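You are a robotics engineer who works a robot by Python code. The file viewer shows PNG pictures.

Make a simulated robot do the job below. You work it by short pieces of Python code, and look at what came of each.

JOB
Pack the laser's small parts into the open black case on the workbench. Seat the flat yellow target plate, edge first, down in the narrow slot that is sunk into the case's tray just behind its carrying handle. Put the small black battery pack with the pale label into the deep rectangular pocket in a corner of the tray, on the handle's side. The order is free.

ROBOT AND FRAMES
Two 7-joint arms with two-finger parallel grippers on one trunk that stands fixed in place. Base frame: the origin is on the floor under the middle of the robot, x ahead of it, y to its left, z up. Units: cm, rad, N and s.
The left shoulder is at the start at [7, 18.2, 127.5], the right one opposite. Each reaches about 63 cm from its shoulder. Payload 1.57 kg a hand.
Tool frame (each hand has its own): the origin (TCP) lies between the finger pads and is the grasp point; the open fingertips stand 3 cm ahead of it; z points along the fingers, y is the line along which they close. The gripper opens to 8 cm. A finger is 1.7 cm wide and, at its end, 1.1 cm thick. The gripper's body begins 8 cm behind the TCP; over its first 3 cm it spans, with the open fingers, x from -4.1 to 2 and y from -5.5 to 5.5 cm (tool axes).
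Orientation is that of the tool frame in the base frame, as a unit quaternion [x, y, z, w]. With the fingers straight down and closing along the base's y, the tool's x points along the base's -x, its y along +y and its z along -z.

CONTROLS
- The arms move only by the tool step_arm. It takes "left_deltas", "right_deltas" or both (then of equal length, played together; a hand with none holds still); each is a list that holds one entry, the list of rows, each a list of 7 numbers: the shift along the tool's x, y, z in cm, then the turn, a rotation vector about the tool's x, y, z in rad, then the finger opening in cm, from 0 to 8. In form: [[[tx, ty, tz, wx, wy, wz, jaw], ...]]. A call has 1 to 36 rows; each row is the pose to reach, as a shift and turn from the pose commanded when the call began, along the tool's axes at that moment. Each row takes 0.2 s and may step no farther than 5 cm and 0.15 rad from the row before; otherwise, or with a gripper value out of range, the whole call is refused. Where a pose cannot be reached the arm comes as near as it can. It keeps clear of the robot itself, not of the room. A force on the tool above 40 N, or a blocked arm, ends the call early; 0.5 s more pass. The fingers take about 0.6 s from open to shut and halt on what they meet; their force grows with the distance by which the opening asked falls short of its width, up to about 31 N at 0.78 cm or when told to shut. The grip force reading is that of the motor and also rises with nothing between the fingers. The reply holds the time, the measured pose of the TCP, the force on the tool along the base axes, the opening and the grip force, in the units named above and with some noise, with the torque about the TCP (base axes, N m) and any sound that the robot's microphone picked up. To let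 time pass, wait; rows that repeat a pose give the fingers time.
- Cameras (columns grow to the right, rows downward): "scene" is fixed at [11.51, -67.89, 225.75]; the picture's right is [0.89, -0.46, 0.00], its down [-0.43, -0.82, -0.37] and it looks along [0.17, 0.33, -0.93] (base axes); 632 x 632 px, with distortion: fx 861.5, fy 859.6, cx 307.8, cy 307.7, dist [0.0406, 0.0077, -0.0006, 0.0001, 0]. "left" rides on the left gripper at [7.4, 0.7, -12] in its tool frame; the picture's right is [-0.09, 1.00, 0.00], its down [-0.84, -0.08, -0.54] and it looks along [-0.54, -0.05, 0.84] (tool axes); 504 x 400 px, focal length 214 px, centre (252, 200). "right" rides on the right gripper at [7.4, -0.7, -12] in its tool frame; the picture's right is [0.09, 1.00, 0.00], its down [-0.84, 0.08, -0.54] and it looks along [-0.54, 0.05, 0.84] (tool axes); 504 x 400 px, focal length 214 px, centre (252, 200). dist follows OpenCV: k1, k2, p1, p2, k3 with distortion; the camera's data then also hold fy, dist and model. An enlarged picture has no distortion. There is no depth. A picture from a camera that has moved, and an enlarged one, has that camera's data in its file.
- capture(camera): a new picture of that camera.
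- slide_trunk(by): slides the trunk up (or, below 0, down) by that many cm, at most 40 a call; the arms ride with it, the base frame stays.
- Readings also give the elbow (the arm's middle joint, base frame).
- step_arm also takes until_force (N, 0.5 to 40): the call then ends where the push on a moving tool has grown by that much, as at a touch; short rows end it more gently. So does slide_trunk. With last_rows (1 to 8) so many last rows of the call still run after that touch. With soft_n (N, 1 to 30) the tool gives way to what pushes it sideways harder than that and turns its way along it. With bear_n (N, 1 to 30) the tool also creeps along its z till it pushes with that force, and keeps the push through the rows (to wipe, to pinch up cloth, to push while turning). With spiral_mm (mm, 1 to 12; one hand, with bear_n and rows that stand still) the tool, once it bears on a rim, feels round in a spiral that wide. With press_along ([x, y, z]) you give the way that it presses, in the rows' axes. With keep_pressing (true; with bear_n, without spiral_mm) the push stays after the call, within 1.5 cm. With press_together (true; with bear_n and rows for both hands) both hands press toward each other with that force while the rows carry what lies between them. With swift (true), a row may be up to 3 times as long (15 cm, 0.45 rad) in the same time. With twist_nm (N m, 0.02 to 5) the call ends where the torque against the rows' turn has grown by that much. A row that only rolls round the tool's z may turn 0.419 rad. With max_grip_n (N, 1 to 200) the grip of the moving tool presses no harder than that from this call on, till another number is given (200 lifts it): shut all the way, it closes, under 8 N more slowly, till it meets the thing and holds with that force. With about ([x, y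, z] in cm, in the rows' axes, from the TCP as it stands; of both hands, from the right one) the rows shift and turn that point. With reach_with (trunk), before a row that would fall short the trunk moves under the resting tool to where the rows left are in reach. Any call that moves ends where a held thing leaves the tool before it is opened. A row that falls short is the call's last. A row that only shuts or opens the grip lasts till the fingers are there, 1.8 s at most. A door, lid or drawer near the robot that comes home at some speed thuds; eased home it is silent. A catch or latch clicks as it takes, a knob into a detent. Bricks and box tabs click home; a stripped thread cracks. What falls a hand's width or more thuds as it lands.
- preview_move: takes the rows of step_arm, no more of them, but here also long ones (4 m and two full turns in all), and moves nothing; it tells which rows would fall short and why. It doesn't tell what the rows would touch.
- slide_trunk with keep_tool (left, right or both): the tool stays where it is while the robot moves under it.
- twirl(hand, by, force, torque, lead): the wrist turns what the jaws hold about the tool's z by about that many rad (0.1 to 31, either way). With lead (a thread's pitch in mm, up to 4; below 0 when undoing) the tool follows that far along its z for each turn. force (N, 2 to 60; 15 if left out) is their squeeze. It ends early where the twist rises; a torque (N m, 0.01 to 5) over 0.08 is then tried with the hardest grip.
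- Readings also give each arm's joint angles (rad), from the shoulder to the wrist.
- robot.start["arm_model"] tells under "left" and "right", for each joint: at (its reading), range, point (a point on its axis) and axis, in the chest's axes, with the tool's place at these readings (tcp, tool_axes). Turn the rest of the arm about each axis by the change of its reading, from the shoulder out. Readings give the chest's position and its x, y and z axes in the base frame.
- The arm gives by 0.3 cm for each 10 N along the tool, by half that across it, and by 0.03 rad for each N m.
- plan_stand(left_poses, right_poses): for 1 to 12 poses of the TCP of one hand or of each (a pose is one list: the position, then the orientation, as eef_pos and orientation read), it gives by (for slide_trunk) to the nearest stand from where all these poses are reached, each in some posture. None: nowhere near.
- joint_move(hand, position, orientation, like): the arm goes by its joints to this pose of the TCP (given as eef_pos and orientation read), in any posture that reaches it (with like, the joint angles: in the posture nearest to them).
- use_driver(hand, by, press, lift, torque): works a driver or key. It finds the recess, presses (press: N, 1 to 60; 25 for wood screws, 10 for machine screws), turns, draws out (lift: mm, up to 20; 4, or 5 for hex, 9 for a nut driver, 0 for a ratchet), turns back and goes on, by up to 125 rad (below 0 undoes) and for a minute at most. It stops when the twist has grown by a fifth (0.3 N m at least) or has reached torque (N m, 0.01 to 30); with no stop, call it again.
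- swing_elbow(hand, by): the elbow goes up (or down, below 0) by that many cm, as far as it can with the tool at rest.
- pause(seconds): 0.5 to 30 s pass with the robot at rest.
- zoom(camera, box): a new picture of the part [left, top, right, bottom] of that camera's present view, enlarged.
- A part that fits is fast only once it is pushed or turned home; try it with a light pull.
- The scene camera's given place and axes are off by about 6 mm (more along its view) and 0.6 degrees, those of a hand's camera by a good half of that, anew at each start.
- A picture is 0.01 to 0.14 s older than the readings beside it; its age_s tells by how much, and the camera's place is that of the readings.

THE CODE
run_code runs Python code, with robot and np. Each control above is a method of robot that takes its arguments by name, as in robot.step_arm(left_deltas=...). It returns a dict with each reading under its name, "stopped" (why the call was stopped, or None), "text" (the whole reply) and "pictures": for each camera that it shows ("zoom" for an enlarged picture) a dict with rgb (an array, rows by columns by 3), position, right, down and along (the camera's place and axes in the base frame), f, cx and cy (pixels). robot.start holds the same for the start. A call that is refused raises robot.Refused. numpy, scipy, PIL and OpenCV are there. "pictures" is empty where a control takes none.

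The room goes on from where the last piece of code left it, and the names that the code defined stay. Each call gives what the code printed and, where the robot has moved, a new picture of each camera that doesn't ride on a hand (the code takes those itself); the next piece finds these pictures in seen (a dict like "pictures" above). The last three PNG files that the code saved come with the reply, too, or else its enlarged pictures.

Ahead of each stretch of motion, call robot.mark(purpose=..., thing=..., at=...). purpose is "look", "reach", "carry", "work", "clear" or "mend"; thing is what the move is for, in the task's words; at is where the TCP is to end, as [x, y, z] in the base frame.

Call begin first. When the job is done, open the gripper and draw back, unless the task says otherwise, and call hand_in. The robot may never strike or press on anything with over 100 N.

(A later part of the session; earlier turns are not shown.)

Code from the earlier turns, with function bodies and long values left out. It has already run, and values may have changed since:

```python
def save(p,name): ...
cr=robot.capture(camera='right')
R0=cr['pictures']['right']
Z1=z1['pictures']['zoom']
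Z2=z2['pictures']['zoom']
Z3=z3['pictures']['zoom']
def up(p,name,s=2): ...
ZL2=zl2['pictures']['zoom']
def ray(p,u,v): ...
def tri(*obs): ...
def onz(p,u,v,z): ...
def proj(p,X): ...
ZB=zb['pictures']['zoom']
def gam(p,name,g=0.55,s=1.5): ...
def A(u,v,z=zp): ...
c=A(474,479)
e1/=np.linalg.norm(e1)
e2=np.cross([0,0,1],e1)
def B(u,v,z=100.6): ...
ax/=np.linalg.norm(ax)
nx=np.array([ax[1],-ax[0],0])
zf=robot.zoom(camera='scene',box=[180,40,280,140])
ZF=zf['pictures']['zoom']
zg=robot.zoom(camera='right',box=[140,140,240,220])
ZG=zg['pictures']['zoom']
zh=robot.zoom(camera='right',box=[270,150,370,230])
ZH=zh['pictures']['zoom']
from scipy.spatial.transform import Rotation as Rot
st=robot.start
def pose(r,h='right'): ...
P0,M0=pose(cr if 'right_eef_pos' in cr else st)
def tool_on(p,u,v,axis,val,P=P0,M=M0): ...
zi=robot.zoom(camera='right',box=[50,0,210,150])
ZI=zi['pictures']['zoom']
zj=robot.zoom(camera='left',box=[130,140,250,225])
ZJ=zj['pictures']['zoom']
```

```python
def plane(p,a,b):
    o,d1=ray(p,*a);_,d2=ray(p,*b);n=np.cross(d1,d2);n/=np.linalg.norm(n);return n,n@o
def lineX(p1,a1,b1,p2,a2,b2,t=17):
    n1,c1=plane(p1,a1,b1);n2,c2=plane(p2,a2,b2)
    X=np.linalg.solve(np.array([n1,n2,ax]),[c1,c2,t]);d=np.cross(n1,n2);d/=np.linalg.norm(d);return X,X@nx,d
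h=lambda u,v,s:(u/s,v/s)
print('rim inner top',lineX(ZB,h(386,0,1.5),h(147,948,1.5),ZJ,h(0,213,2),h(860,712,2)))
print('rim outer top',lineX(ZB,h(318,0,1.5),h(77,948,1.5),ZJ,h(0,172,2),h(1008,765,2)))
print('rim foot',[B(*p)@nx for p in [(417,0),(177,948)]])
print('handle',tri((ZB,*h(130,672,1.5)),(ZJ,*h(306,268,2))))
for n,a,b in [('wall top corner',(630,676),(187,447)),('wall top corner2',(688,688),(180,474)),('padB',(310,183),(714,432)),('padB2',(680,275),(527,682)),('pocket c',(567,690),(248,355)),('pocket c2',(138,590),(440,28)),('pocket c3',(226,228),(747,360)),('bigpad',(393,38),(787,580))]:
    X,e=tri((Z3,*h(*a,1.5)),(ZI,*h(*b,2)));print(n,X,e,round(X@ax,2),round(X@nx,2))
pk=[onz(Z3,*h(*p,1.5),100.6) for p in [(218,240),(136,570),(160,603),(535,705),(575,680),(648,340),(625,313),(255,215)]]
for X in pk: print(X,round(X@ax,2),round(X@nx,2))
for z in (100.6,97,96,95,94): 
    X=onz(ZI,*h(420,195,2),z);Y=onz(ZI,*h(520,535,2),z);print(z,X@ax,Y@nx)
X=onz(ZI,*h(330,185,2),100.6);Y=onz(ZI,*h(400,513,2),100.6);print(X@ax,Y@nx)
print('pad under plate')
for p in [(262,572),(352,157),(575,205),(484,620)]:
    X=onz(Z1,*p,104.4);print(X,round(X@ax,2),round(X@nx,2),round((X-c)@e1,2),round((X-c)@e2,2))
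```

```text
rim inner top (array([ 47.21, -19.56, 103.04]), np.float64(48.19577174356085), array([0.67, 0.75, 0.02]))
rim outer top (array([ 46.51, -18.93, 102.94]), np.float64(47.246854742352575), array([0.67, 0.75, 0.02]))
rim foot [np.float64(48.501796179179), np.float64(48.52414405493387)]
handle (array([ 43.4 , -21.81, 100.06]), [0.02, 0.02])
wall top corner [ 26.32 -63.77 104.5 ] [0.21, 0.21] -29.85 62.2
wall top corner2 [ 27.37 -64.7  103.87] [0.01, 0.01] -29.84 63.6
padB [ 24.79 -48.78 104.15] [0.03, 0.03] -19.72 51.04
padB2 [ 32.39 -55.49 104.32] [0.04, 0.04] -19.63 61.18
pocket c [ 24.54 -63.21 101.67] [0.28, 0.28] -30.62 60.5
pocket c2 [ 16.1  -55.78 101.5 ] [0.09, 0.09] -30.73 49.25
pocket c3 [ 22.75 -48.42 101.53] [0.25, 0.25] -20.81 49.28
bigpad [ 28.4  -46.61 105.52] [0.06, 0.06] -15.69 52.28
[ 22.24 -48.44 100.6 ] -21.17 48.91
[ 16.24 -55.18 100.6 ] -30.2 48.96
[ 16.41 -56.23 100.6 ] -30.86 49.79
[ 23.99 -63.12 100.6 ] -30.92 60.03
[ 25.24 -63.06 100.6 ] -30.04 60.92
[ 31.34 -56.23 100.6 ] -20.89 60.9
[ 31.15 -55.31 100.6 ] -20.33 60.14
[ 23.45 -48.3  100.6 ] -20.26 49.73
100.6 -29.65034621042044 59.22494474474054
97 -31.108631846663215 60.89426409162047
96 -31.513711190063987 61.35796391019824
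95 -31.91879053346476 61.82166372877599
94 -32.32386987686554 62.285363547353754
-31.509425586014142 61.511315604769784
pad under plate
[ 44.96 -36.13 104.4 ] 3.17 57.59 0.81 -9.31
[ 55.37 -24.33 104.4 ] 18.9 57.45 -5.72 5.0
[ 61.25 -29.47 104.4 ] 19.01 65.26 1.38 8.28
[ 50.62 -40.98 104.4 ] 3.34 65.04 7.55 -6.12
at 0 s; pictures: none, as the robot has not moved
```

```python
from scipy.optimize import least_squares
AM=robot.start['arm_model']['right']
CP=np.array(st['chest position']);CA=np.array(st['chest axes']).T
def fk(q,full=False):
    R=np.eye(3);t=np.zeros(3);pts=[]
    for i in range(7):
        p=np.array(AM['point'][i]);a=np.array(AM['axis'][i]);a=a/np.linalg.norm(a)
        pts.append(R@p+t)
        Ri=Rot.from_rotvec(a*(q[i]-AM['at'][i])).as_matrix()
        t=t+R@(p-Ri@p);R=R@Ri
    P=CA@(R@np.array(AM['tcp'])+t)+CP;M=CA@R@np.array(AM['tool_axes']).T
    if full: return P,M,[CA@x+CP for x in pts]
    return P,M
q0=np.array(st['right_joint angles']);print(fk(q0,True))
rng_=np.array(AM['range'])
def ik(P,M,qs,w=0.02):
    def f(q):
        p,m=fk(q);return np.r_[(p-P),20*Rot.from_matrix(m@M.T).as_rotvec(),w*(q-qs)]
    r=least_squares(f,np.clip(qs,rng_[:,0]+1e-3,rng_[:,1]-1e-3),bounds=(rng_[:,0],rng_[:,1]))
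    return r.x,np.linalg.norm(r.fun[:6])
def ori(head,tilt,camtop=False):
    hd=np.radians(head);t=np.radians(tilt);f=np.array([np.cos(hd),np.sin(hd),0])
    z=f*np.sin(t)+np.array([0,0,-np.cos(t)]);x=-(f*np.cos(t)+np.array([0,0,np.sin(t)]))
    if camtop:x=-x
    return np.column_stack([x,np.cross(z,x),z])
Pb=np.array([41.07,-45.8,109]);Mb=ori(-9.5,20)
Pp=np.array([23.7,-55.7,100.5]);Mp=ori(-42,20)
Mg=ori(24,62,True);Pg=c-0.8*e2+np.array([0,0,-0.45])-Mg@np.array([-0.8,0,3])
Ms=ori(-42,18);Ps=16.7*ax+51.9*nx+np.array([0,0,99.5])-Ms@np.array([-0.8,0,3])
print(Pg,Ps)
rs=np.random.RandomState(0)
for n,P,M in [('bat',Pb,Mb),('pocket',Pp,Mp),('plate',Pg,Mg),('slot',Ps,Ms)]:
    q,e=ik(P,M,q0);print(n,q,round(e,2),fk(q,True)[2][3])
    for k in range(8):
        q,e=ik(P,M,rs.uniform(rng_[:,0],rng_[:,1]))
        if e<0.05:print('    ',q,fk(q,True)[2][3])
```

```text
(array([ 28.16, -35.36, 129.94]), array([[-1., -0.,  0.],
       [-0.,  1.,  0.],
       [-0.,  0., -1.]]), [array([  6.98, -12.89, 127.41]), array([  6.98, -18.11, 127.41]), array([ 10.66, -17.36, 132.77]), array([ 19.77, -17.78, 145.25]), array([ 23.18, -22.86, 148.28]), array([ 28.12, -35.37, 150.94]), array([ 28.13, -35.36, 145.44])])
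[ 50.32 -32.84 106.61] [ 48.51 -21.13 102.11]
bat [2.02 0.35 2.14 1.13 1.18 1.03 1.95] 0.0 [ 25.44 -27.29 134.94]
     [ 0.83  1.06 -0.2   1.13 -2.17  1.65  3.  ] [ 16.57 -37.   121.64]
     [1.07 0.46 0.77 1.13 2.86 1.89 2.35] [ 24.37 -29.15 119.8 ]
     [2.25 0.55 2.53 1.13 0.54 0.79 2.21] [ 22.09 -30.59 137.3 ]
     [ 0.83  1.05 -0.17  1.13  0.95 -1.66 -0.15] [ 16.67 -36.9  121.5 ]
     [ 1.56  0.24  1.49  1.13 -1.21 -1.51 -1.2 ] [ 27.7  -25.36 127.43]
     [-0.87  2.57 -0.57  1.13 -2.69 -0.77 -0.89] [ 21.67 -31.01 137.39]
pocket [2.04 0.79 2.14 1.36 1.36 0.71 1.75] 0.0 [ 19.98 -34.98 132.71]
     [ 0.8   0.54  1.44  1.37 -0.48 -1.69 -0.93] [ 19.81 -31.25 115.37]
     [-0.6   1.05  0.9   1.36 -2.08  1.34 -3.  ] [  2.82 -37.92 118.91]
     [ 2.97  1.17  2.19  1.36  2.64 -0.39 -0.2 ] [  9.45 -38.91 133.97]
     [-0.48  2.08 -0.9   1.37  0.17  0.36  2.44] [ 12.42 -38.06 134.78]
     [-0.6   1.05  0.9   1.36 -2.08  1.34 -3.  ] [  2.82 -37.92 118.91]
     [1.24 0.54 1.72 1.36 2.18 1.42 1.91] [ 23.48 -31.3  121.43]
plate [2.2  0.5  2.57 1.98 2.15 1.21 3.  ] 10.5 [ 23.12 -29.61 136.86]
     [ 0.83  1.26 -1.09  1.29 -0.71  0.44 -1.16] [ 14.09 -38.25 122.35]
     [ 0.48  1.12 -0.5   1.29 -1.17  0.6  -0.92] [ 13.5  -37.34 119.07]
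     [ 0.54  1.17 -0.63  1.29 -1.07  0.55 -0.97] [ 13.59 -37.68 119.96]
     [ 1.49  0.11  2.    1.29  2.55  1.58 -2.07] [ 28.31 -22.59 124.79]
     [ 0.69  1.23 -0.89  1.29 -0.87  0.48 -1.07] [ 13.85 -38.08 121.39]
slot [ 1.95 -0.4   2.52  1.45  1.2   0.56  3.  ] 2.92 [ 26.81 -10.76 133.3 ]
     [ 0.85 -0.06  0.03  1.21  2.86  1.81 -2.49] [ 24.81 -16.88 114.66]
     [ 1.67  0.49 -2.03  1.21 -1.67  1.19 -1.64] [ 27.16 -26.68 128.42]
     [ 1.29  0.53 -1.33  1.21  1.   -1.52  1.39] [ 26.32 -27.26 122.48]
     [ 0.95  0.3  -0.58  1.21 -2.75  1.79 -2.07] [ 25.34 -23.48 116.62]
     [ 0.99  0.35 -0.68  1.21  0.49 -1.76  1.13] [ 25.46 -24.31 117.31]
at 0 s; pictures: none, as the robot has not moved
```

```python
SH=fk(q0,True)[2][1]
def swivel(q):
    pts=fk(q,True)[2];E,W=pts[3],pts[5];u=W-SH;u/=np.linalg.norm(u)
    up_=np.array([0,0,1.])-u[2]*u;up_/=np.linalg.norm(up_);sd=np.cross(u,up_)
    v=E-SH;return np.degrees(np.arctan2(v@sd,v@up_))
def iksw(P,M,psi,qs):
    def f(q):
        p,m=fk(q);d=(swivel(q)-psi+180)%360-180
        return np.r_[(p-P),20*Rot.from_matrix(m@M.T).as_rotvec(),0.2*d]
    r=least_squares(f,qs,max_nfev=40);return r.x,np.linalg.norm(r.fun)
def wrap(q): return (q+np.pi)%(2*np.pi)-np.pi
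def variants(q):
    out=[]
    for fl in (0,1):
        a=q.copy()
        if fl:a[4]+=np.pi;a[5]=-a[5];a[6]+=np.pi
        out.append(wrap(a))
    return out
def scan(n,P,M,psis=range(-30,181,20)):
    print(n);q=ik(P,M,q0)[0]
    for psi in psis:
        best=None
        for k in range(12):
            qs=q if k==0 else rs.uniform(rng_[:,0],rng_[:,1])
            x,e=iksw(P,M,psi,qs);x=wrap(x)
            if e<0.05 and x[3]>0 and abs(x[1])<np.pi/2+0.02: best=x;break
        if best is None: print(psi,'none');continue
        q=best;v=variants(q);v.sort(key=lambda a:-a[5])
        ok=lambda a:''.join(str(i+1) for i in range(7) if not rng_[i,0]<=a[i]<=rng_[i,1]) or 'OK'
        print(psi,v[0],ok(v[0]),v[1][4:],ok(v[1]))
print(swivel(q0))
for n,P,M in [('bat',Pb,Mb),('pocket',Pp,Mp),('plate',Pg,Mg),('slot',Ps,Ms)]: scan(n,P,M)
```

```text
-49.29161261910374
bat
-30 [2.12 0.42 2.29 1.13 0.95 0.92 2.02] OK [-2.19 -0.92 -1.12] OK
-10 [2.25 0.55 2.53 1.13 0.53 0.79 2.21] OK [-2.61 -0.79 -0.93] OK
10 [2.36 0.71 2.77 1.13 0.04 0.73 2.48] 3 [-3.1  -0.73 -0.66] 35
30 [ 2.42  0.88  3.02  1.13 -0.45  0.77  2.76] 3 [ 2.69 -0.77 -0.38] 3
50 [ 2.41  1.06 -2.95  1.13 -0.88  0.89  2.97] 3 [ 2.26 -0.89 -0.17] 3
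70 [ 2.23  1.23 -2.48  1.13 -1.24  1.06  3.08] 7 [ 1.9  -1.06 -0.06] OK
90 [ 1.69  1.32 -1.67  1.13 -1.54  1.25  3.12] 7 [ 1.6  -1.25 -0.02] OK
110 [ 1.08  1.25 -0.78  1.13 -1.83  1.44  3.1 ] 7 [ 1.31 -1.44 -0.04] OK
130 [ 0.85  1.1  -0.27  1.13 -2.12  1.62  3.02] 7 [ 1.02 -1.62 -0.12] OK
150 [ 0.81  0.92  0.06  1.13 -2.42  1.77  2.9 ] OK [ 0.72 -1.77 -0.25] OK
170 [ 0.86  0.74  0.32  1.13 -2.76  1.87  2.73] OK [ 0.38 -1.87 -0.42] OK
pocket
-30 [2.12 0.83 2.17 1.36 1.26 0.65 1.78] OK [-1.88 -0.65 -1.36] OK
-10 [2.39 0.95 2.23 1.36 0.8  0.45 2.01] OK [-2.34 -0.45 -1.14] OK
10 [2.71 1.08 2.24 1.36 0.04 0.35 2.54] OK [-3.1  -0.35 -0.6 ] 5
30 [ 3.13  1.21  2.13  1.36 -0.75  0.44  3.1 ] 17 [ 2.4  -0.44 -0.04] 1
50 [-2.52  1.29  1.81  1.36 -1.23  0.63 -2.93] 1 [ 1.92 -0.63  0.21] 1
70 [-1.73  1.29  1.32  1.36 -1.54  0.85 -2.87] 1 [ 1.6  -0.85  0.27] 1
90 [-1.1   1.21  1.01  1.36 -1.79  1.08 -2.9 ] OK [ 1.35 -1.08  0.25] OK
110 [-0.69  1.08  0.9   1.36 -2.02  1.29 -2.98] OK [ 1.12 -1.29  0.17] OK
130 [-0.37  0.95  0.91  1.36 -2.27  1.48 -3.1 ] 7 [ 0.88 -1.48  0.04] OK
150 [-0.1   0.82  0.98  1.36 -2.53  1.64  3.01] 7 [ 0.61 -1.64 -0.13] OK
170 [ 0.15  0.71  1.08  1.36 -2.82  1.74  2.81] OK [ 0.32 -1.74 -0.33] OK
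plate
-30 [ 1.82  0.39  2.53  1.29  2.01  1.24 -2.37] OK [-1.13 -1.24  0.77] OK
-10 [ 1.93  0.56  2.77  1.29  1.77  1.03 -2.44] 3 [-1.37 -1.03  0.7 ] 3
10 [ 2.    0.76  3.01  1.29  1.51  0.81 -2.46] 3 [-1.63 -0.81  0.68] 3
30 [ 1.99  0.96 -2.98  1.29  1.18  0.6  -2.39] 3 [-1.96 -0.6   0.75] 3
50 [ 1.84  1.15 -2.56  1.29  0.67  0.43 -2.12] OK [-2.47 -0.43  1.02] OK
70 [ 1.38  1.27 -1.84  1.29 -0.11  0.36 -1.57] OK [ 3.03 -0.36  1.57] 5
90 [ 0.73  1.24 -0.94  1.29 -0.83  0.47 -1.09] OK [ 2.31 -0.47  2.05] OK
110 [ 0.42  1.07 -0.37  1.29 -1.28  0.66 -0.89] OK [ 1.87 -0.66  2.25] OK
130 [ 0.35  0.88 -0.03  1.29 -1.58  0.87 -0.84] OK [ 1.56 -0.87  2.3 ] OK
150 [ 0.38  0.68  0.24  1.29 -1.84  1.09 -0.88] OK [ 1.31 -1.09  2.26] OK
170 [ 0.47  0.49  0.48  1.29 -2.08  1.29 -0.97] OK [ 1.07 -1.29  2.18] OK
slot
-30 [ 1.95 -0.31  2.7   1.21  0.48  0.62 -2.61] 3 [-2.66 -0.62  0.53] 3
-10 [ 2.   -0.13  3.01  1.21 -0.1   0.58 -2.25] 3 [ 3.04 -0.58  0.89] 35
10 [ 2.    0.06 -2.98  1.21 -0.65  0.65 -1.92] 3 [ 2.49 -0.65  1.22] 3
30 [ 1.94  0.24 -2.68  1.21 -1.08  0.81 -1.72] 3 [ 2.06 -0.81  1.42] 3
50 [ 1.82  0.4  -2.35  1.21 -1.42  1.01 -1.64] OK [ 1.72 -1.01  1.5 ] OK
70 [ 1.64  0.5  -1.98  1.21 -1.7   1.21 -1.64] OK [ 1.44 -1.21  1.5 ] OK
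90 [ 1.43  0.54 -1.58  1.21 -1.97  1.41 -1.69] OK [ 1.17 -1.41  1.45] OK
110 [ 1.21  0.51 -1.18  1.21 -2.25  1.58 -1.8 ] OK [ 0.9  -1.58  1.34] OK
130 [ 1.04  0.4  -0.8   1.21 -2.54  1.72 -1.95] OK [ 0.6  -1.72  1.19] OK
150 [ 0.92  0.25 -0.47  1.21 -2.86  1.81 -2.14] OK [ 0.28 -1.81  1.  ] OK
170 [ 0.86  0.07 -0.17  1.21  3.09  1.84 -2.35] 5 [-0.06 -1.84  0.79] OK
at 0 s; pictures: none, as the robot has not moved
```

```python
Mb=ori(-9.5,22,True);Mp=ori(-42,20,True)
Ppre=Pb-15*Mb[:,2];print(Ppre)
for psi,qs in [(90,[1.69,1.32,-1.67,1.13,-1.54,1.25,0]),(110,[1.08,1.25,-0.78,1.13,-1.83,1.44,0]),(130,[.85,1.1,-.27,1.13,-2.12,1.62,0]),(150,[.81,.92,.06,1.13,-2.42,1.77,-.2])]:
    q,e=iksw(Ppre,Mb,psi,np.array(qs));print(psi,q,round(e,3))
    for t in np.linspace(0,1,9):
        P,M,pts=fk(q0+(q-q0)*t,True);print('   ',P,M[:,2],'cam',P+M@[7.4,-.7,-12],'elb',pts[3])
print(robot.plan_stand(right_poses=[list(P)+list(Rot.from_matrix(M).as_quat()) for P,M in [(Pb,Mb),(Pp,Mp),(Pg,Mg),(Ps,Ms)]]))
```

```text
[ 35.53 -44.87 122.91]
90 [ 3.1   1.23 -2.83  1.3  -1.29  1.51  0.01] 0.0
    [ 28.16 -35.36 129.94] [ 0.  0. -1.] cam [ 20.74 -36.08 141.93] elb [ 19.77 -17.78 145.25]
    [ 10.26 -42.65 135.34] [-0.2  -0.16 -0.97] cam [  5.7  -38.42 148.01] elb [ 17.28 -21.34 146.52]
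    [ -6.66 -35.83 139.65] [-0.46  0.03 -0.89] cam [ -5.97 -31.27 152.99] elb [ 14.73 -24.15 147.04]
    [-12.51 -20.5  144.52] [-0.49  0.45 -0.75] cam [ -8.33 -20.26 158.  ] elb [ 12.65 -26.46 146.9 ]
    [ -4.26  -7.51 150.28] [-0.18  0.81 -0.56] cam [ -0.95 -12.8  162.94] elb [ 11.24 -28.67 146.18]
    [ 12.92  -5.56 153.96] [ 0.3   0.85 -0.44] cam [ 12.13 -13.42 165.66] elb [ 10.46 -31.07 144.78]
    [ 29.66 -15.68 151.08] [ 0.67  0.57 -0.48] cam [ 25.58 -21.86 163.09] elb [ 10.06 -33.7  142.55]
    [ 38.14 -31.54 139.71] [ 0.69  0.2  -0.69] cam [ 35.07 -34.07 153.25] elb [  9.79 -36.31 139.36]
    [ 35.53 -44.87 122.91] [ 0.37 -0.06 -0.93] cam [ 37.98 -44.57 136.81] elb [  9.48 -38.44 135.3 ]
110 [-0.55  1.75  1.08  1.3  -1.56  1.73  0.04] 0.0
    [ 28.16 -35.36 129.94] [ 0.  0. -1.] cam [ 20.74 -36.08 141.93] elb [ 19.77 -17.78 145.25]
    [ 17.96 -40.46 123.27] [-0.59  0.09 -0.8 ] cam [ 19.07 -42.39 137.2 ] elb [ 25.  -22.9 139. ]
    [  7.42 -42.26 125.31] [-0.92  0.27 -0.27] cam [ 16.1  -47.04 135.36] elb [ 26.34 -27.74 131.22]
    [  2.94 -41.6  133.71] [-0.8   0.49  0.35] cam [ 13.8  -50.25 136.27] elb [ 23.68 -32.04 124.37]
    [  7.12 -39.91 142.28] [-0.26  0.66  0.7 ] cam [ 13.45 -52.1  139.01] elb [ 18.33 -35.57 120.47]
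    [ 17.28 -38.73 145.2 ] [0.39 0.71 0.58] cam [ 15.9  -52.49 142.38] elb [ 12.54 -38.16 120.4 ]
    [ 27.73 -39.15 140.74] [0.79 0.6  0.05] cam [ 21.58 -51.27 144.57] elb [  8.6  -39.67 123.58]
    [ 33.95 -41.45 131.79] [ 0.76  0.33 -0.57] cam [ 29.75 -48.5  143.28] elb [  8.02 -40.02 128.19]
    [ 35.53 -44.87 122.91] [ 0.37 -0.06 -0.93] cam [ 37.98 -44.57 136.81] elb [ 10.97 -39.22 131.9 ]
130 [ 1.55  1.35 -0.75  1.3  -1.85  1.95  0.01] 0.0
    [ 28.16 -35.36 129.94] [ 0.  0. -1.] cam [ 20.74 -36.08 141.93] elb [ 19.77 -17.78 145.25]
    [ 14.89 -41.07 130.64] [-0.41 -0.   -0.91] cam [ 13.06 -40.37 144.62] elb [ 21.15 -21.81 143.76]
    [  3.42 -39.2  136.14] [-0.73  0.23 -0.64] cam [  7.73 -40.28 149.54] elb [ 21.88 -25.5  141.74]
    [ -0.53 -32.13 144.79] [-0.76  0.59 -0.27] cam [  7.2  -37.68 155.22] elb [ 21.94 -28.78 139.41]
    [  5.38 -24.53 152.23] [-0.44  0.9   0.01] cam [ 11.79 -34.86 159.41] elb [ 21.38 -31.64 136.97]
    [ 18.42 -21.08 153.75] [0.1  0.99 0.04] cam [ 19.93 -33.58 160.13] elb [ 20.23 -34.08 134.56]
    [ 31.9  -24.27 147.36] [ 0.56  0.8  -0.22] cam [ 28.99 -34.8  156.3 ] elb [ 18.5  -36.14 132.32]
    [ 38.79 -33.32 135.27] [ 0.67  0.39 -0.63] cam [ 35.94 -38.66 148.03] elb [ 16.19 -37.82 130.38]
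    [ 35.53 -44.87 122.91] [ 0.37 -0.06 -0.93] cam [ 37.98 -44.57 136.81] elb [ 13.3  -39.08 128.91]
150 [ 1.25  1.17 -0.18  1.3  -2.17  2.15 -0.1 ] 0.0
    [ 28.16 -35.36 129.94] [ 0.  0. -1.] cam [ 20.74 -36.08 141.93] elb [ 19.77 -17.78 145.25]
    [ 15.78 -40.06 130.03] [-0.47  0.02 -0.88] cam [ 14.94 -40.22 144.12] elb [ 21.91 -21.33 143.17]
    [  5.93 -38.64 135.74] [-0.81  0.25 -0.54] cam [ 11.61 -41.15 148.42] elb [ 23.31 -24.66 140.54]
    [  3.53 -33.17 144.47] [-0.8   0.59 -0.1 ] cam [ 12.21 -40.22 153.08] elb [ 23.88 -27.71 137.61]
    [ 10.03 -27.32 151.3 ] [-0.43  0.88  0.2 ] cam [ 16.55 -38.86 156.16] elb [ 23.63 -30.44 134.67]
    [ 22.25 -24.75 151.77] [0.13 0.97 0.19] cam [ 23.27 -38.11 156.22] elb [ 22.62 -32.84 131.92]
    [ 33.91 -27.47 144.71] [ 0.59  0.8  -0.14] cam [ 30.47 -38.62 152.66] elb [ 20.95 -34.9  129.58]
    [ 39.09 -35.04 133.2 ] [ 0.69  0.41 -0.6 ] cam [ 36.03 -40.78 145.73] elb [ 18.76 -36.63 127.79]
    [ 35.53 -44.87 122.91] [ 0.37 -0.06 -0.93] cam [ 37.98 -44.57 136.81] elb [ 16.19 -38.03 126.69]
{'stopped': None, 'text': 'by: -10.0', 'by': -10.0, 'pictures': {}}
at 0 s; pictures: scene
```

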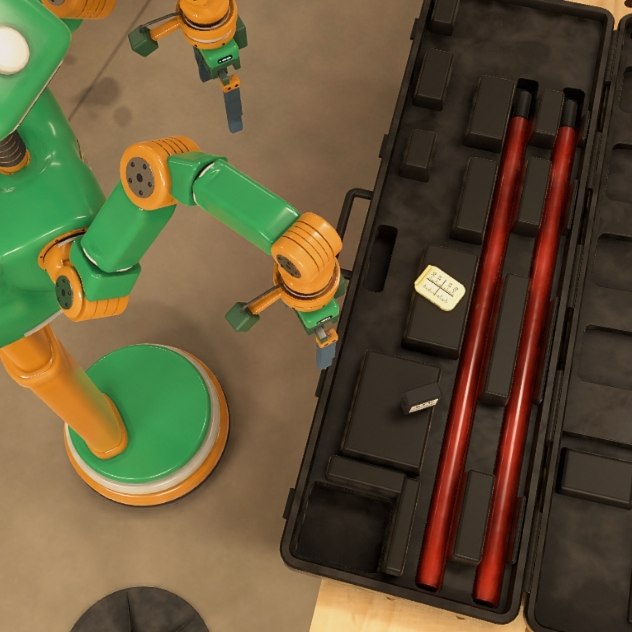

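```python
CMD=[np.array(st['right_eef_pos'],float),Rot.from_quat(st['right_orientation']).as_matrix()]
def row(P,M,jaw,base=None):
    P0_,M0_=base or CMD
    return list(map(float,np.r_[M0_.T@(P-P0_),Rot.from_matrix(M0_.T@M).as_rotvec(),jaw]))
def orir(head,tilt,roll):
    return ori(head,tilt)@Rot.from_rotvec([0,0,np.radians(roll)]).as_matrix()
# which way does q7 go with a roll about +z
print(ik(CMD[0],CMD[1]@Rot.from_rotvec([0,0,0.5]).as_matrix(),q0)[0])
def slerp(M1,M2,t): return M1@Rot.from_rotvec(t*Rot.from_matrix(M1.T@M2).as_rotvec()).as_matrix()
def slotpose(phi): 
    Ms=ori(-42,phi);return 16.7*ax+51.9*nx+np.array([0,0,99.5])-Ms@np.array([-0.8,0,3]),Ms
UP=np.array([0,0,1.])
for sgn in (1,-1):
  for phi in (18,13):
    Ps,Ms=slotpose(phi)
    W=[(CMD[0]*.67+Ppre*.33,orir(-3,7,60*sgn)),(CMD[0]*.33+Ppre*.67,orir(-6,15,120*sgn)),(Ppre,Mb),(Pb,Mb),(Pb+5*UP,Mb),(Pp+13*UP,Mp),(Pp,Mp),(Pp+14*UP,Mp),(Pg-8*Mg[:,2]+5*UP,Mg),(Pg,Mg),(Pg+8*UP,Mg),((Pg+Ps)/2+11*UP,slerp(Mg,Ms,.5)),(Ps+9*UP,Ms),(Ps,Ms)]
    r=robot.preview_move(right_deltas=[[row(P,M,8) for P,M in W]])
    print(sgn,phi,r['text'])
```

```text
[ 2.46 -0.1   1.66  1.27  0.71  1.82  2.4 ]
1 18 right hand would fall short: row 2, 3, 9 (row 2: joint 6, 7 at its end (1 is at the shoulder); short by 3.5 cm and 0.855 rad; another posture of the arm reaches the last pose; with reach_with the robot looks for a place from which the rows are in reach)
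1 13 right hand would fall short: row 2, 3, 9 (row 2: joint 6, 7 at its end (1 is at the shoulder); short by 3.5 cm and 0.855 rad; another posture of the arm reaches the last pose; with reach_with the robot looks for a place from which the rows are in reach)
-1 18 right hand would fall short: row 9 (row 9: the arm is stretched; short by 20.1 cm and 3.613 rad; another posture of the arm reaches the last pose; with reach_with the robot looks for a place from which the rows are in reach)
-1 13 right hand would fall short: row 9 (row 9: the arm is stretched; short by 20.1 cm and 3.613 rad; another posture of the arm reaches the last pose; with reach_with the robot looks for a place from which the rows are in reach)
at 0 s; pictures: scene
```

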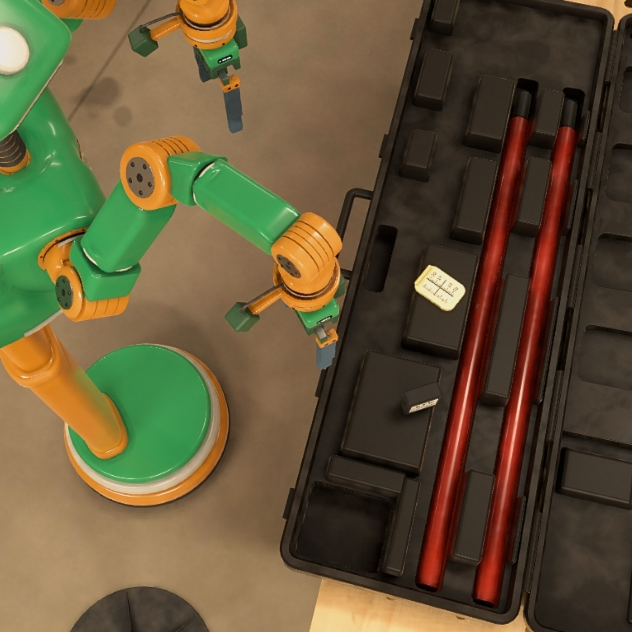

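```python
def rows_of(W,base=None):
    out=[];prev=np.zeros(3)
    for P,M,j in W:
        r=np.array(row(P,M,j,base));v=r[3:6];n=np.linalg.norm(v)
        if n>1e-6:
            alt=v-2*np.pi*v/n
            if np.linalg.norm(alt-prev)<np.linalg.norm(v-prev):v=alt
        r[3:6]=v;prev=v;out.append([float(x) for x in r])
    return out
def sub(a,b,n): return [(a[0]+(b[0]-a[0])*t,slerp(a[1],b[1],t)) for t in np.arange(1,n+1)/n]
for phi in (24,18,13):
    Ps,Ms=slotpose(phi)
    W=[(CMD[0]*.67+Ppre*.33,orir(-3,7,-60)),(CMD[0]*.33+Ppre*.67,orir(-6,15,-120)),(Ppre,Mb),(Pb,Mb),(Pb+5*UP,Mb),(Pp+13*UP,Mp),(Pp,Mp),(Pp+14*UP,Mp)]
    W+=sub(W[-1],(Pg-8*Mg[:,2]+5*UP,Mg),5)+[(Pg,Mg),(Pg+8*UP,Mg)]
    W+=sub(W[-1],(Ps+10*UP,Ms),10)+[(Ps,Ms)]
    r=robot.preview_move(right_deltas=[rows_of([(P,M,8) for P,M in W])])
    print(phi,len(W),r['text'])
    if phi==18:
        q=q0.copy();last=tuple(CMD)
        for P,M in W:
            for p,m in sub(last,(P,M),4): q,e=ik(p,m,q,0.05)
            last=(P,M);print(q,round(e,2),fk(q,True)[2][3])
print(r.keys())
```

```text
24 26 right hand would fall short: row 24, 25, 26 (row 24: the arm would meet the robot's body; short by 0.3 cm and 0.087 rad; another posture of the arm reaches the last pose; with reach_with the robot looks for a place from which the rows are in reach)
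18 26 right hand would fall short: row 25, 26 (row 25: the arm would meet the robot's body; short by 0.6 cm and 0.332 rad; another posture of the arm reaches the last pose; with reach_with the robot looks for a place from which the rows are in reach)
[2.65 0.05 2.01 1.28 0.52 1.52 1.07] 0.0 [ 17.98 -21.31 146.14]
[2.78 0.25 2.24 1.31 0.34 1.25 0.17] 0.0 [ 15.55 -25.16 146.35]
[ 2.88  0.48  2.45  1.3   0.06  1.02 -0.69] 0.0 [ 13.46 -29.46 145.05]
[ 2.31  0.58  2.57  1.19  0.49  0.71 -0.94] 0.0 [ 21.28 -31.12 137.81]
[ 2.41  0.52  2.48  1.14  0.45  0.87 -0.87] 0.0 [ 20.56 -30.08 139.83]
[ 2.73  0.65  1.95  1.38  0.49  0.76 -0.82] 0.0 [ 14.23 -32.99 141.82]
[ 2.53  1.01  2.25  1.36  0.49  0.39 -0.93] 0.0 [ 13.92 -37.56 134.85]
[ 2.74  0.63  1.94  1.37  0.48  0.8  -0.81] 0.0 [ 14.12 -32.72 142.16]
[ 2.94  0.61  2.04  1.59  0.48  0.63 -1.03] 0.0 [ 11.3  -32.24 143.65]
[ 2.97  0.6   2.1   1.72  0.79  0.6  -1.47] 0.0 [ 11.02 -32.08 143.85]
[ 2.97  0.66  2.2   1.77  1.    0.62 -1.84] 0.0 [ 11.08 -32.94 143.07]
[ 2.96  0.8   2.37  1.74  1.01  0.62 -2.06] 0.0 [ 11.11 -34.86 140.98]
[ 2.68  0.82  2.57  1.62  1.19  0.81 -2.32] 0.0 [ 14.88 -34.85 139.21]
[ 1.84  0.41  2.57  1.29  1.98  1.21 -2.38] 0.0 [ 26.3  -27.95 130.85]
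[ 2.12  0.32  2.41  1.43  1.86  1.23 -2.23] 0.0 [ 25.15 -26.34 136.57]
[ 2.1   0.27  2.36  1.36  1.76  1.26 -2.28] 0.0 [ 25.6  -25.41 136.45]
[ 2.08  0.21  2.32  1.3   1.66  1.28 -2.34] 0.0 [ 26.05 -24.27 136.37]
[ 2.07  0.14  2.28  1.24  1.58  1.29 -2.4 ] 0.0 [ 26.46 -22.93 136.31]
[ 2.05  0.07  2.24  1.2   1.5   1.29 -2.47] 0.0 [ 26.81 -21.35 136.26]
[ 2.04 -0.02  2.21  1.17  1.42  1.29 -2.54] 0.0 [ 27.06 -19.55 136.17]
[ 2.03 -0.11  2.18  1.16  1.35  1.27 -2.61] 0.0 [ 27.17 -17.52 136.02]
[ 2.02 -0.21  2.15  1.15  1.28  1.25 -2.69] 0.0 [ 27.09 -15.32 135.75]
[ 2.01 -0.32  2.13  1.17  1.21  1.22 -2.77] 0.0 [ 26.8  -12.98 135.34]
[ 2.05 -0.4   2.23  1.19  1.03  1.11 -2.81] 0.0 [ 26.06 -11.2  135.79]
[ 2.16 -0.4   2.53  1.22  0.64  0.93 -2.74] 0.0 [ 25.08 -10.75 137.42]
[ 1.9  -0.38  2.57  1.21  0.7   0.67 -2.73] 0.0 [ 27.18 -11.11 132.4 ]
13 26 every row is in reach
dict_keys(['stopped', 'text', 'every row is in reach', 'pictures'])
at 0 s; pictures: scene
```

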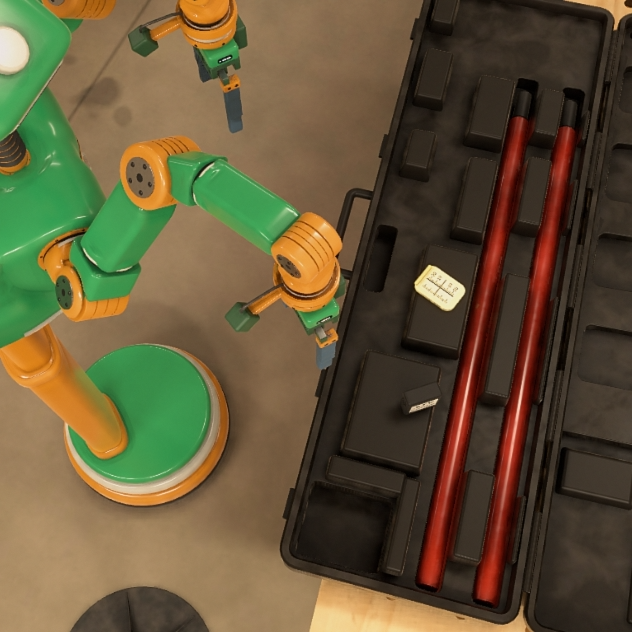

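```python
Mg=ori(24,66,True);Pg=c-0.4*e2+np.array([0,0,-0.45])-Mg@np.array([-0.8,0,3])
for phi,left in ((11,0),(14,0),(15,0),(16,0),(15,1),(18,1),(21,1)):
    Ms=ori(-42,phi);Ps=16.7*ax+51.8*nx+np.array([0,0,98.9])-Ms@np.array([-0.8,0,3])
    W=[(CMD[0]*.67+Ppre*.33,orir(-3,7,-60)),(CMD[0]*.33+Ppre*.67,orir(-6,15,-120)),(Ppre,Mb),(Pb,Mb),(Pb+5*UP,Mb),(Pp+13*UP,Mp),(Pp,Mp),(Pp+14*UP,Mp)]
    W+=sub(W[-1],(Pg-8*Mg[:,2]+5*UP,Mg),5)+[(Pg,Mg),(Pg+6*UP,Mg)]
    W+=sub(W[-1],(Ps+9.5*UP,Ms),10)+[(Ps+5*UP,Ms),(Ps,Ms),(Ps+9*UP,Ms)]
    kw=dict(right_deltas=[rows_of([(P,M,8) for P,M in W])])
    if left: kw['left_deltas']=[[[3,14,0,0,0,0,8]]*len(W)]
    r=robot.preview_move(**kw)
    print(phi,left,len(W),r['text'])
```

```text
11 0 28 every row is in reach
14 0 28 every row is in reach
15 0 28 every row is in reach
16 0 28 right hand would fall short: row 28 (row 28: the arm would meet the robot's body; short by 0.8 cm and 0.0 rad; another posture of the arm reaches the last pose; with reach_with the robot looks for a place from which the rows are in reach)
15 1 28 every row is in reach
18 1 28 right hand would fall short: row 25, 26, 27, 28 (row 25: the arm would meet the robot's body; short by 0.7 cm and 0.489 rad; another posture of the arm reaches the last pose; with reach_with the robot looks for a place from which the rows are in reach)
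21 1 28 right hand would fall short: row 23, 25, 26, 27, 28 (row 23: the arm would meet the robot's body; short by 0.2 cm and 0.052 rad; another posture of the arm reaches the last pose; with reach_with the robot looks for a place from which the rows are in reach)
at 0 s; pictures: scene
```

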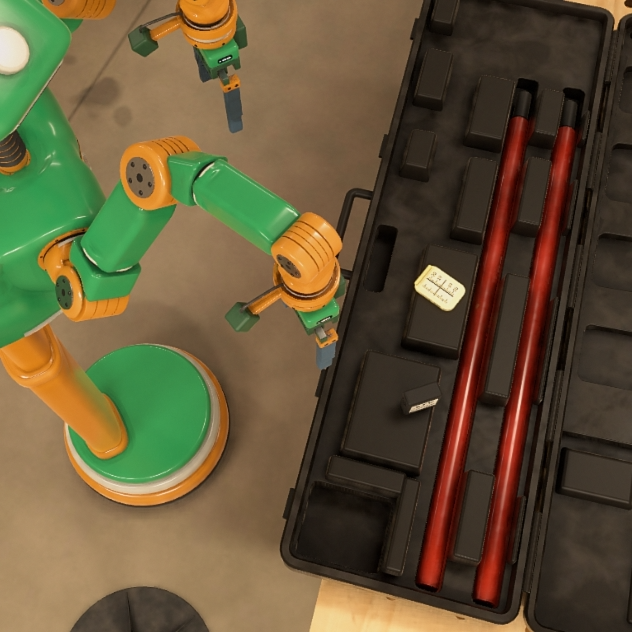

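```python
from scipy.interpolate import PchipInterpolator
def path(W,vmax=3.0,wmax=0.14,jaw0=None,ease=True,hold=0):
    """W: list of (P,M,jaw). smooth rows through the waypoints"""
    j0=JAW[0] if jaw0 is None else jaw0
    Rw=np.array([[0,0,0,0,0,0,j0]]+rows_of(W))
    d=np.maximum(np.maximum(np.linalg.norm(np.diff(Rw[:,:3],axis=0),axis=1)/vmax,np.linalg.norm(np.diff(Rw[:,3:6],axis=0),axis=1)/wmax),0.05)
    s=np.r_[0,np.cumsum(d)];f=PchipInterpolator(s,Rw)
    ss=np.linspace(0,s[-1],600);F=f(ss)
    dd=np.maximum(np.linalg.norm(np.diff(F[:,:3],axis=0),axis=1)/vmax,np.linalg.norm(np.diff(F[:,3:6],axis=0),axis=1)/wmax)+1e-6
    L=np.r_[0,np.cumsum(dd)]
    n=int(np.ceil(L[-1]))
    if ease:
        w=[0.35,0.7]+[1.0]*max(n-2,0)+[0.65,0.3] if n>=2 else [0.6,1,0.6]
    else: w=[1.0]*n
    t=np.cumsum(w)/np.sum(w)*L[-1]
    out=f(np.interp(t,L,ss));out[:,6]=np.clip(out[:,6],0,8)
    out=[list(map(float,r)) for r in out]
    return out+[out[-1]]*hold
JAW=[8.0];LOG=[]
def show(r):
    print({k:r[k] for k in ('stopped','time_s','right_eef_pos','right_force','right_torque','right_opening','right_grasp_force','right_joint angles','right_elbow') if k in r})
def run(rows,**kw):
    r=robot.step_arm(right_deltas=[rows],**kw);LOG.append(r)
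    a=np.array(rows[-1]);P=CMD[0]+CMD[1]@a[:3];M=CMD[1]@Rot.from_rotvec(a[3:6]).as_matrix()
    Pm,Mm=pose(r)
    print('err',Pm-P,np.degrees(Rot.from_matrix(Mm@M.T).as_rotvec()))
    if r['stopped']: CMD[0],CMD[1]=Pm,Mm
    else: CMD[0],CMD[1]=P,M
    JAW[0]=float(a[6]);show(r);return r
Mb=ori(-9.5,22,True);Ppre=Pb-9*Mb[:,2]
W=[(CMD[0]*.67+Ppre*.33,orir(-3,7,-60),7.4),(CMD[0]*.33+Ppre*.67,orir(-6,15,-120),6.7),(Ppre,Mb,6.0)]
rows=path(W);print(len(rows))
pv=robot.preview_move(right_deltas=[rows]);print(pv['text'])
if pv.get('every row is in reach') is not None or 'every row' in pv['text']:
    robot.mark(purpose='reach',thing='battery pack',at=[float(x) for x in Pb])
    r=run(rows);print(r['text'])
    c1=robot.capture(camera='right');R1=c1['pictures']['right'];up(R1,'R1.png')
```

```text
24
every row is in reach
err [-0.36  0.18 -0.  ] [ 0.02  0.01 -0.2 ]
{'stopped': None, 'time_s': 6.0, 'right_eef_pos': [37.38, -45.06, 117.34], 'right_force': [0.8, 0.8, 0.8], 'right_torque': [0.01, 0.02, -0.01], 'right_opening': 6.09, 'right_grasp_force': 0.1, 'right_joint angles': [2.574, 0.358, 2.264, 1.396, 0.618, 0.904, -1.044], 'right_elbow': [18.69, -27.71, 143.77]}
time_s: 6.0
left_eef_pos: [32.95, -1.92, 132.0]
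left_orientation: [-0.001, 1.0, 0.0, -0.001]
left_force: [-0.3, 0.3, 0.4]
left_torque: [-0.01, -0.02, -0.01]
left_opening: 8.0
left_grasp_force: 0.2
left_joint angles: [2.416, -0.19, -1.749, 0.656, -0.766, 2.009, -2.185]
left_elbow: [20.99, 11.85, 143.16]
right_eef_pos: [37.38, -45.06, 117.34]
right_orientation: [0.978, -0.083, 0.19, 0.016]
right_force: [0.8, 0.8, 0.8]
right_torque: [0.01, 0.02, -0.01]
right_opening: 6.09
right_grasp_force: 0.1
right_joint angles: [2.574, 0.358, 2.264, 1.396, 0.618, 0.904, -1.044]
right_elbow: [18.69, -27.71, 143.77]
right joints allow a turn about the tool's z of: [4.363, -2.269]
trunk travel left (down, up): [-91.2, 2.8]
chest position: [0.37, -0.35, 127.53]
chest axes: [[1.0, 0.0, -0.0024], [0.0, 1.0, 0.002], [0.0024, -0.002, 1.0]]
at 6 s; pictures: scene, R1.png
```

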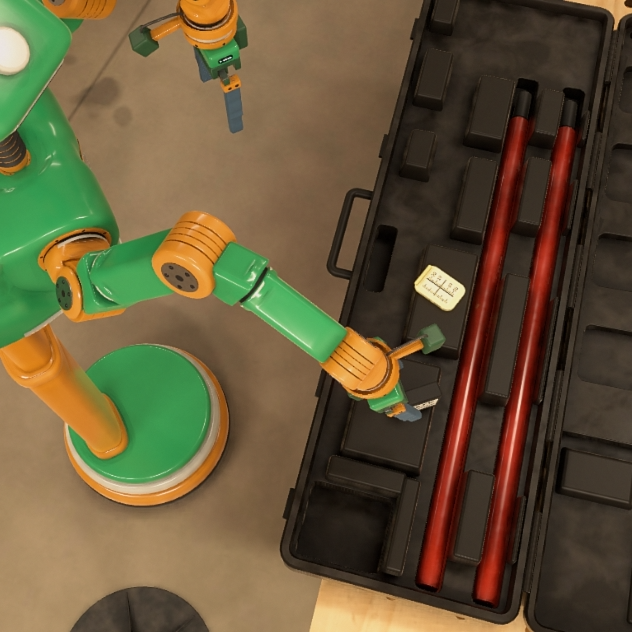

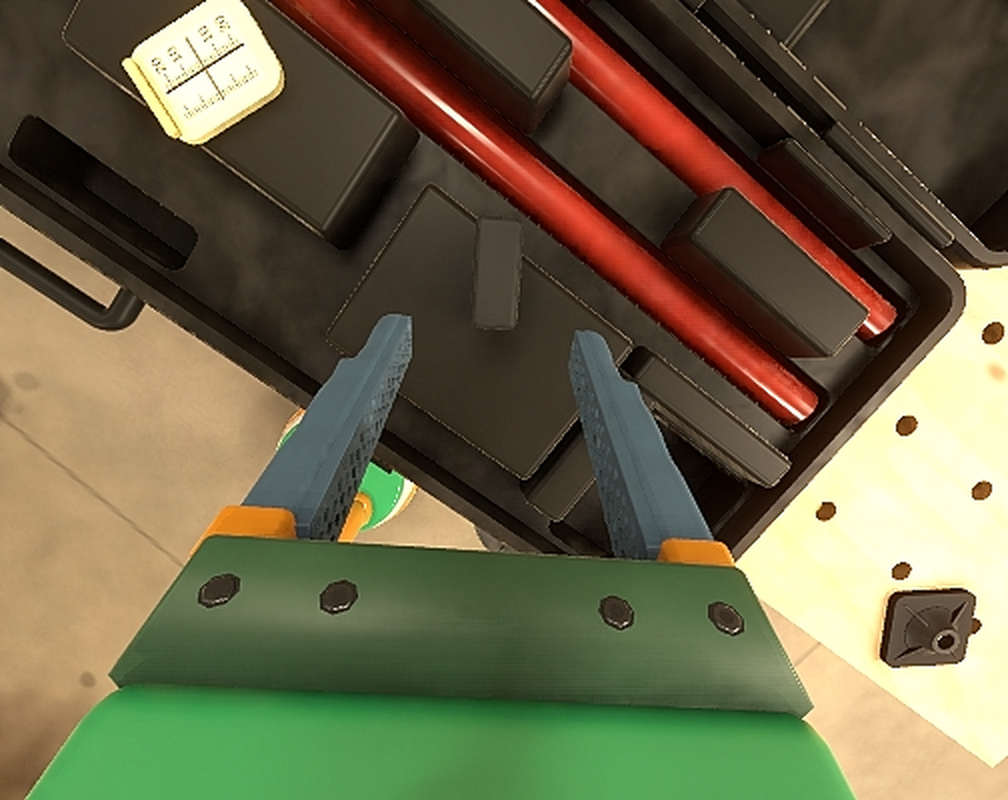

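```python
Y1=robot.zoom(camera='right',box=[185,95,311,195])['pictures']['zoom']
Y2=robot.zoom(camera='right',box=[50,0,150,80])['pictures']['zoom']
Y3=robot.zoom(camera='right',box=[0,50,120,170])['pictures']['zoom']
gam(Y1,'a.png',0.7,2);gam(Y2,'b.png',1.3,2);gam(Y3,'c.png',0.55,2)
P1,M1=pose(r)
for k in range(3):
    cc=robot.capture(camera='right');p=cc['pictures']['right'];print(p['position'],p['along'],M1.T@(p['position']-P1),cc.get('right_eef_pos'))
print(Y1['position'],Y2['position'],fk(np.array(r['right_joint angles']))[0],CMD[0])
```

```text
[ 39.85 -44.94 131.28] [-0.19 -0.02 -0.98] [  7.46  -0.54 -12.02] None
[ 39.85 -44.94 131.28] [-0.19 -0.02 -0.98] [  7.46  -0.54 -12.02] None
[ 39.85 -44.94 131.28] [-0.19 -0.02 -0.98] [  7.46  -0.54 -12.02] None
[ 39.85 -44.94 131.28] [ 39.85 -44.94 131.28] [ 37.18 -44.71 117.31] [ 37.74 -45.24 117.34]
at 6 s; pictures: a.png, b.png, c.png
```

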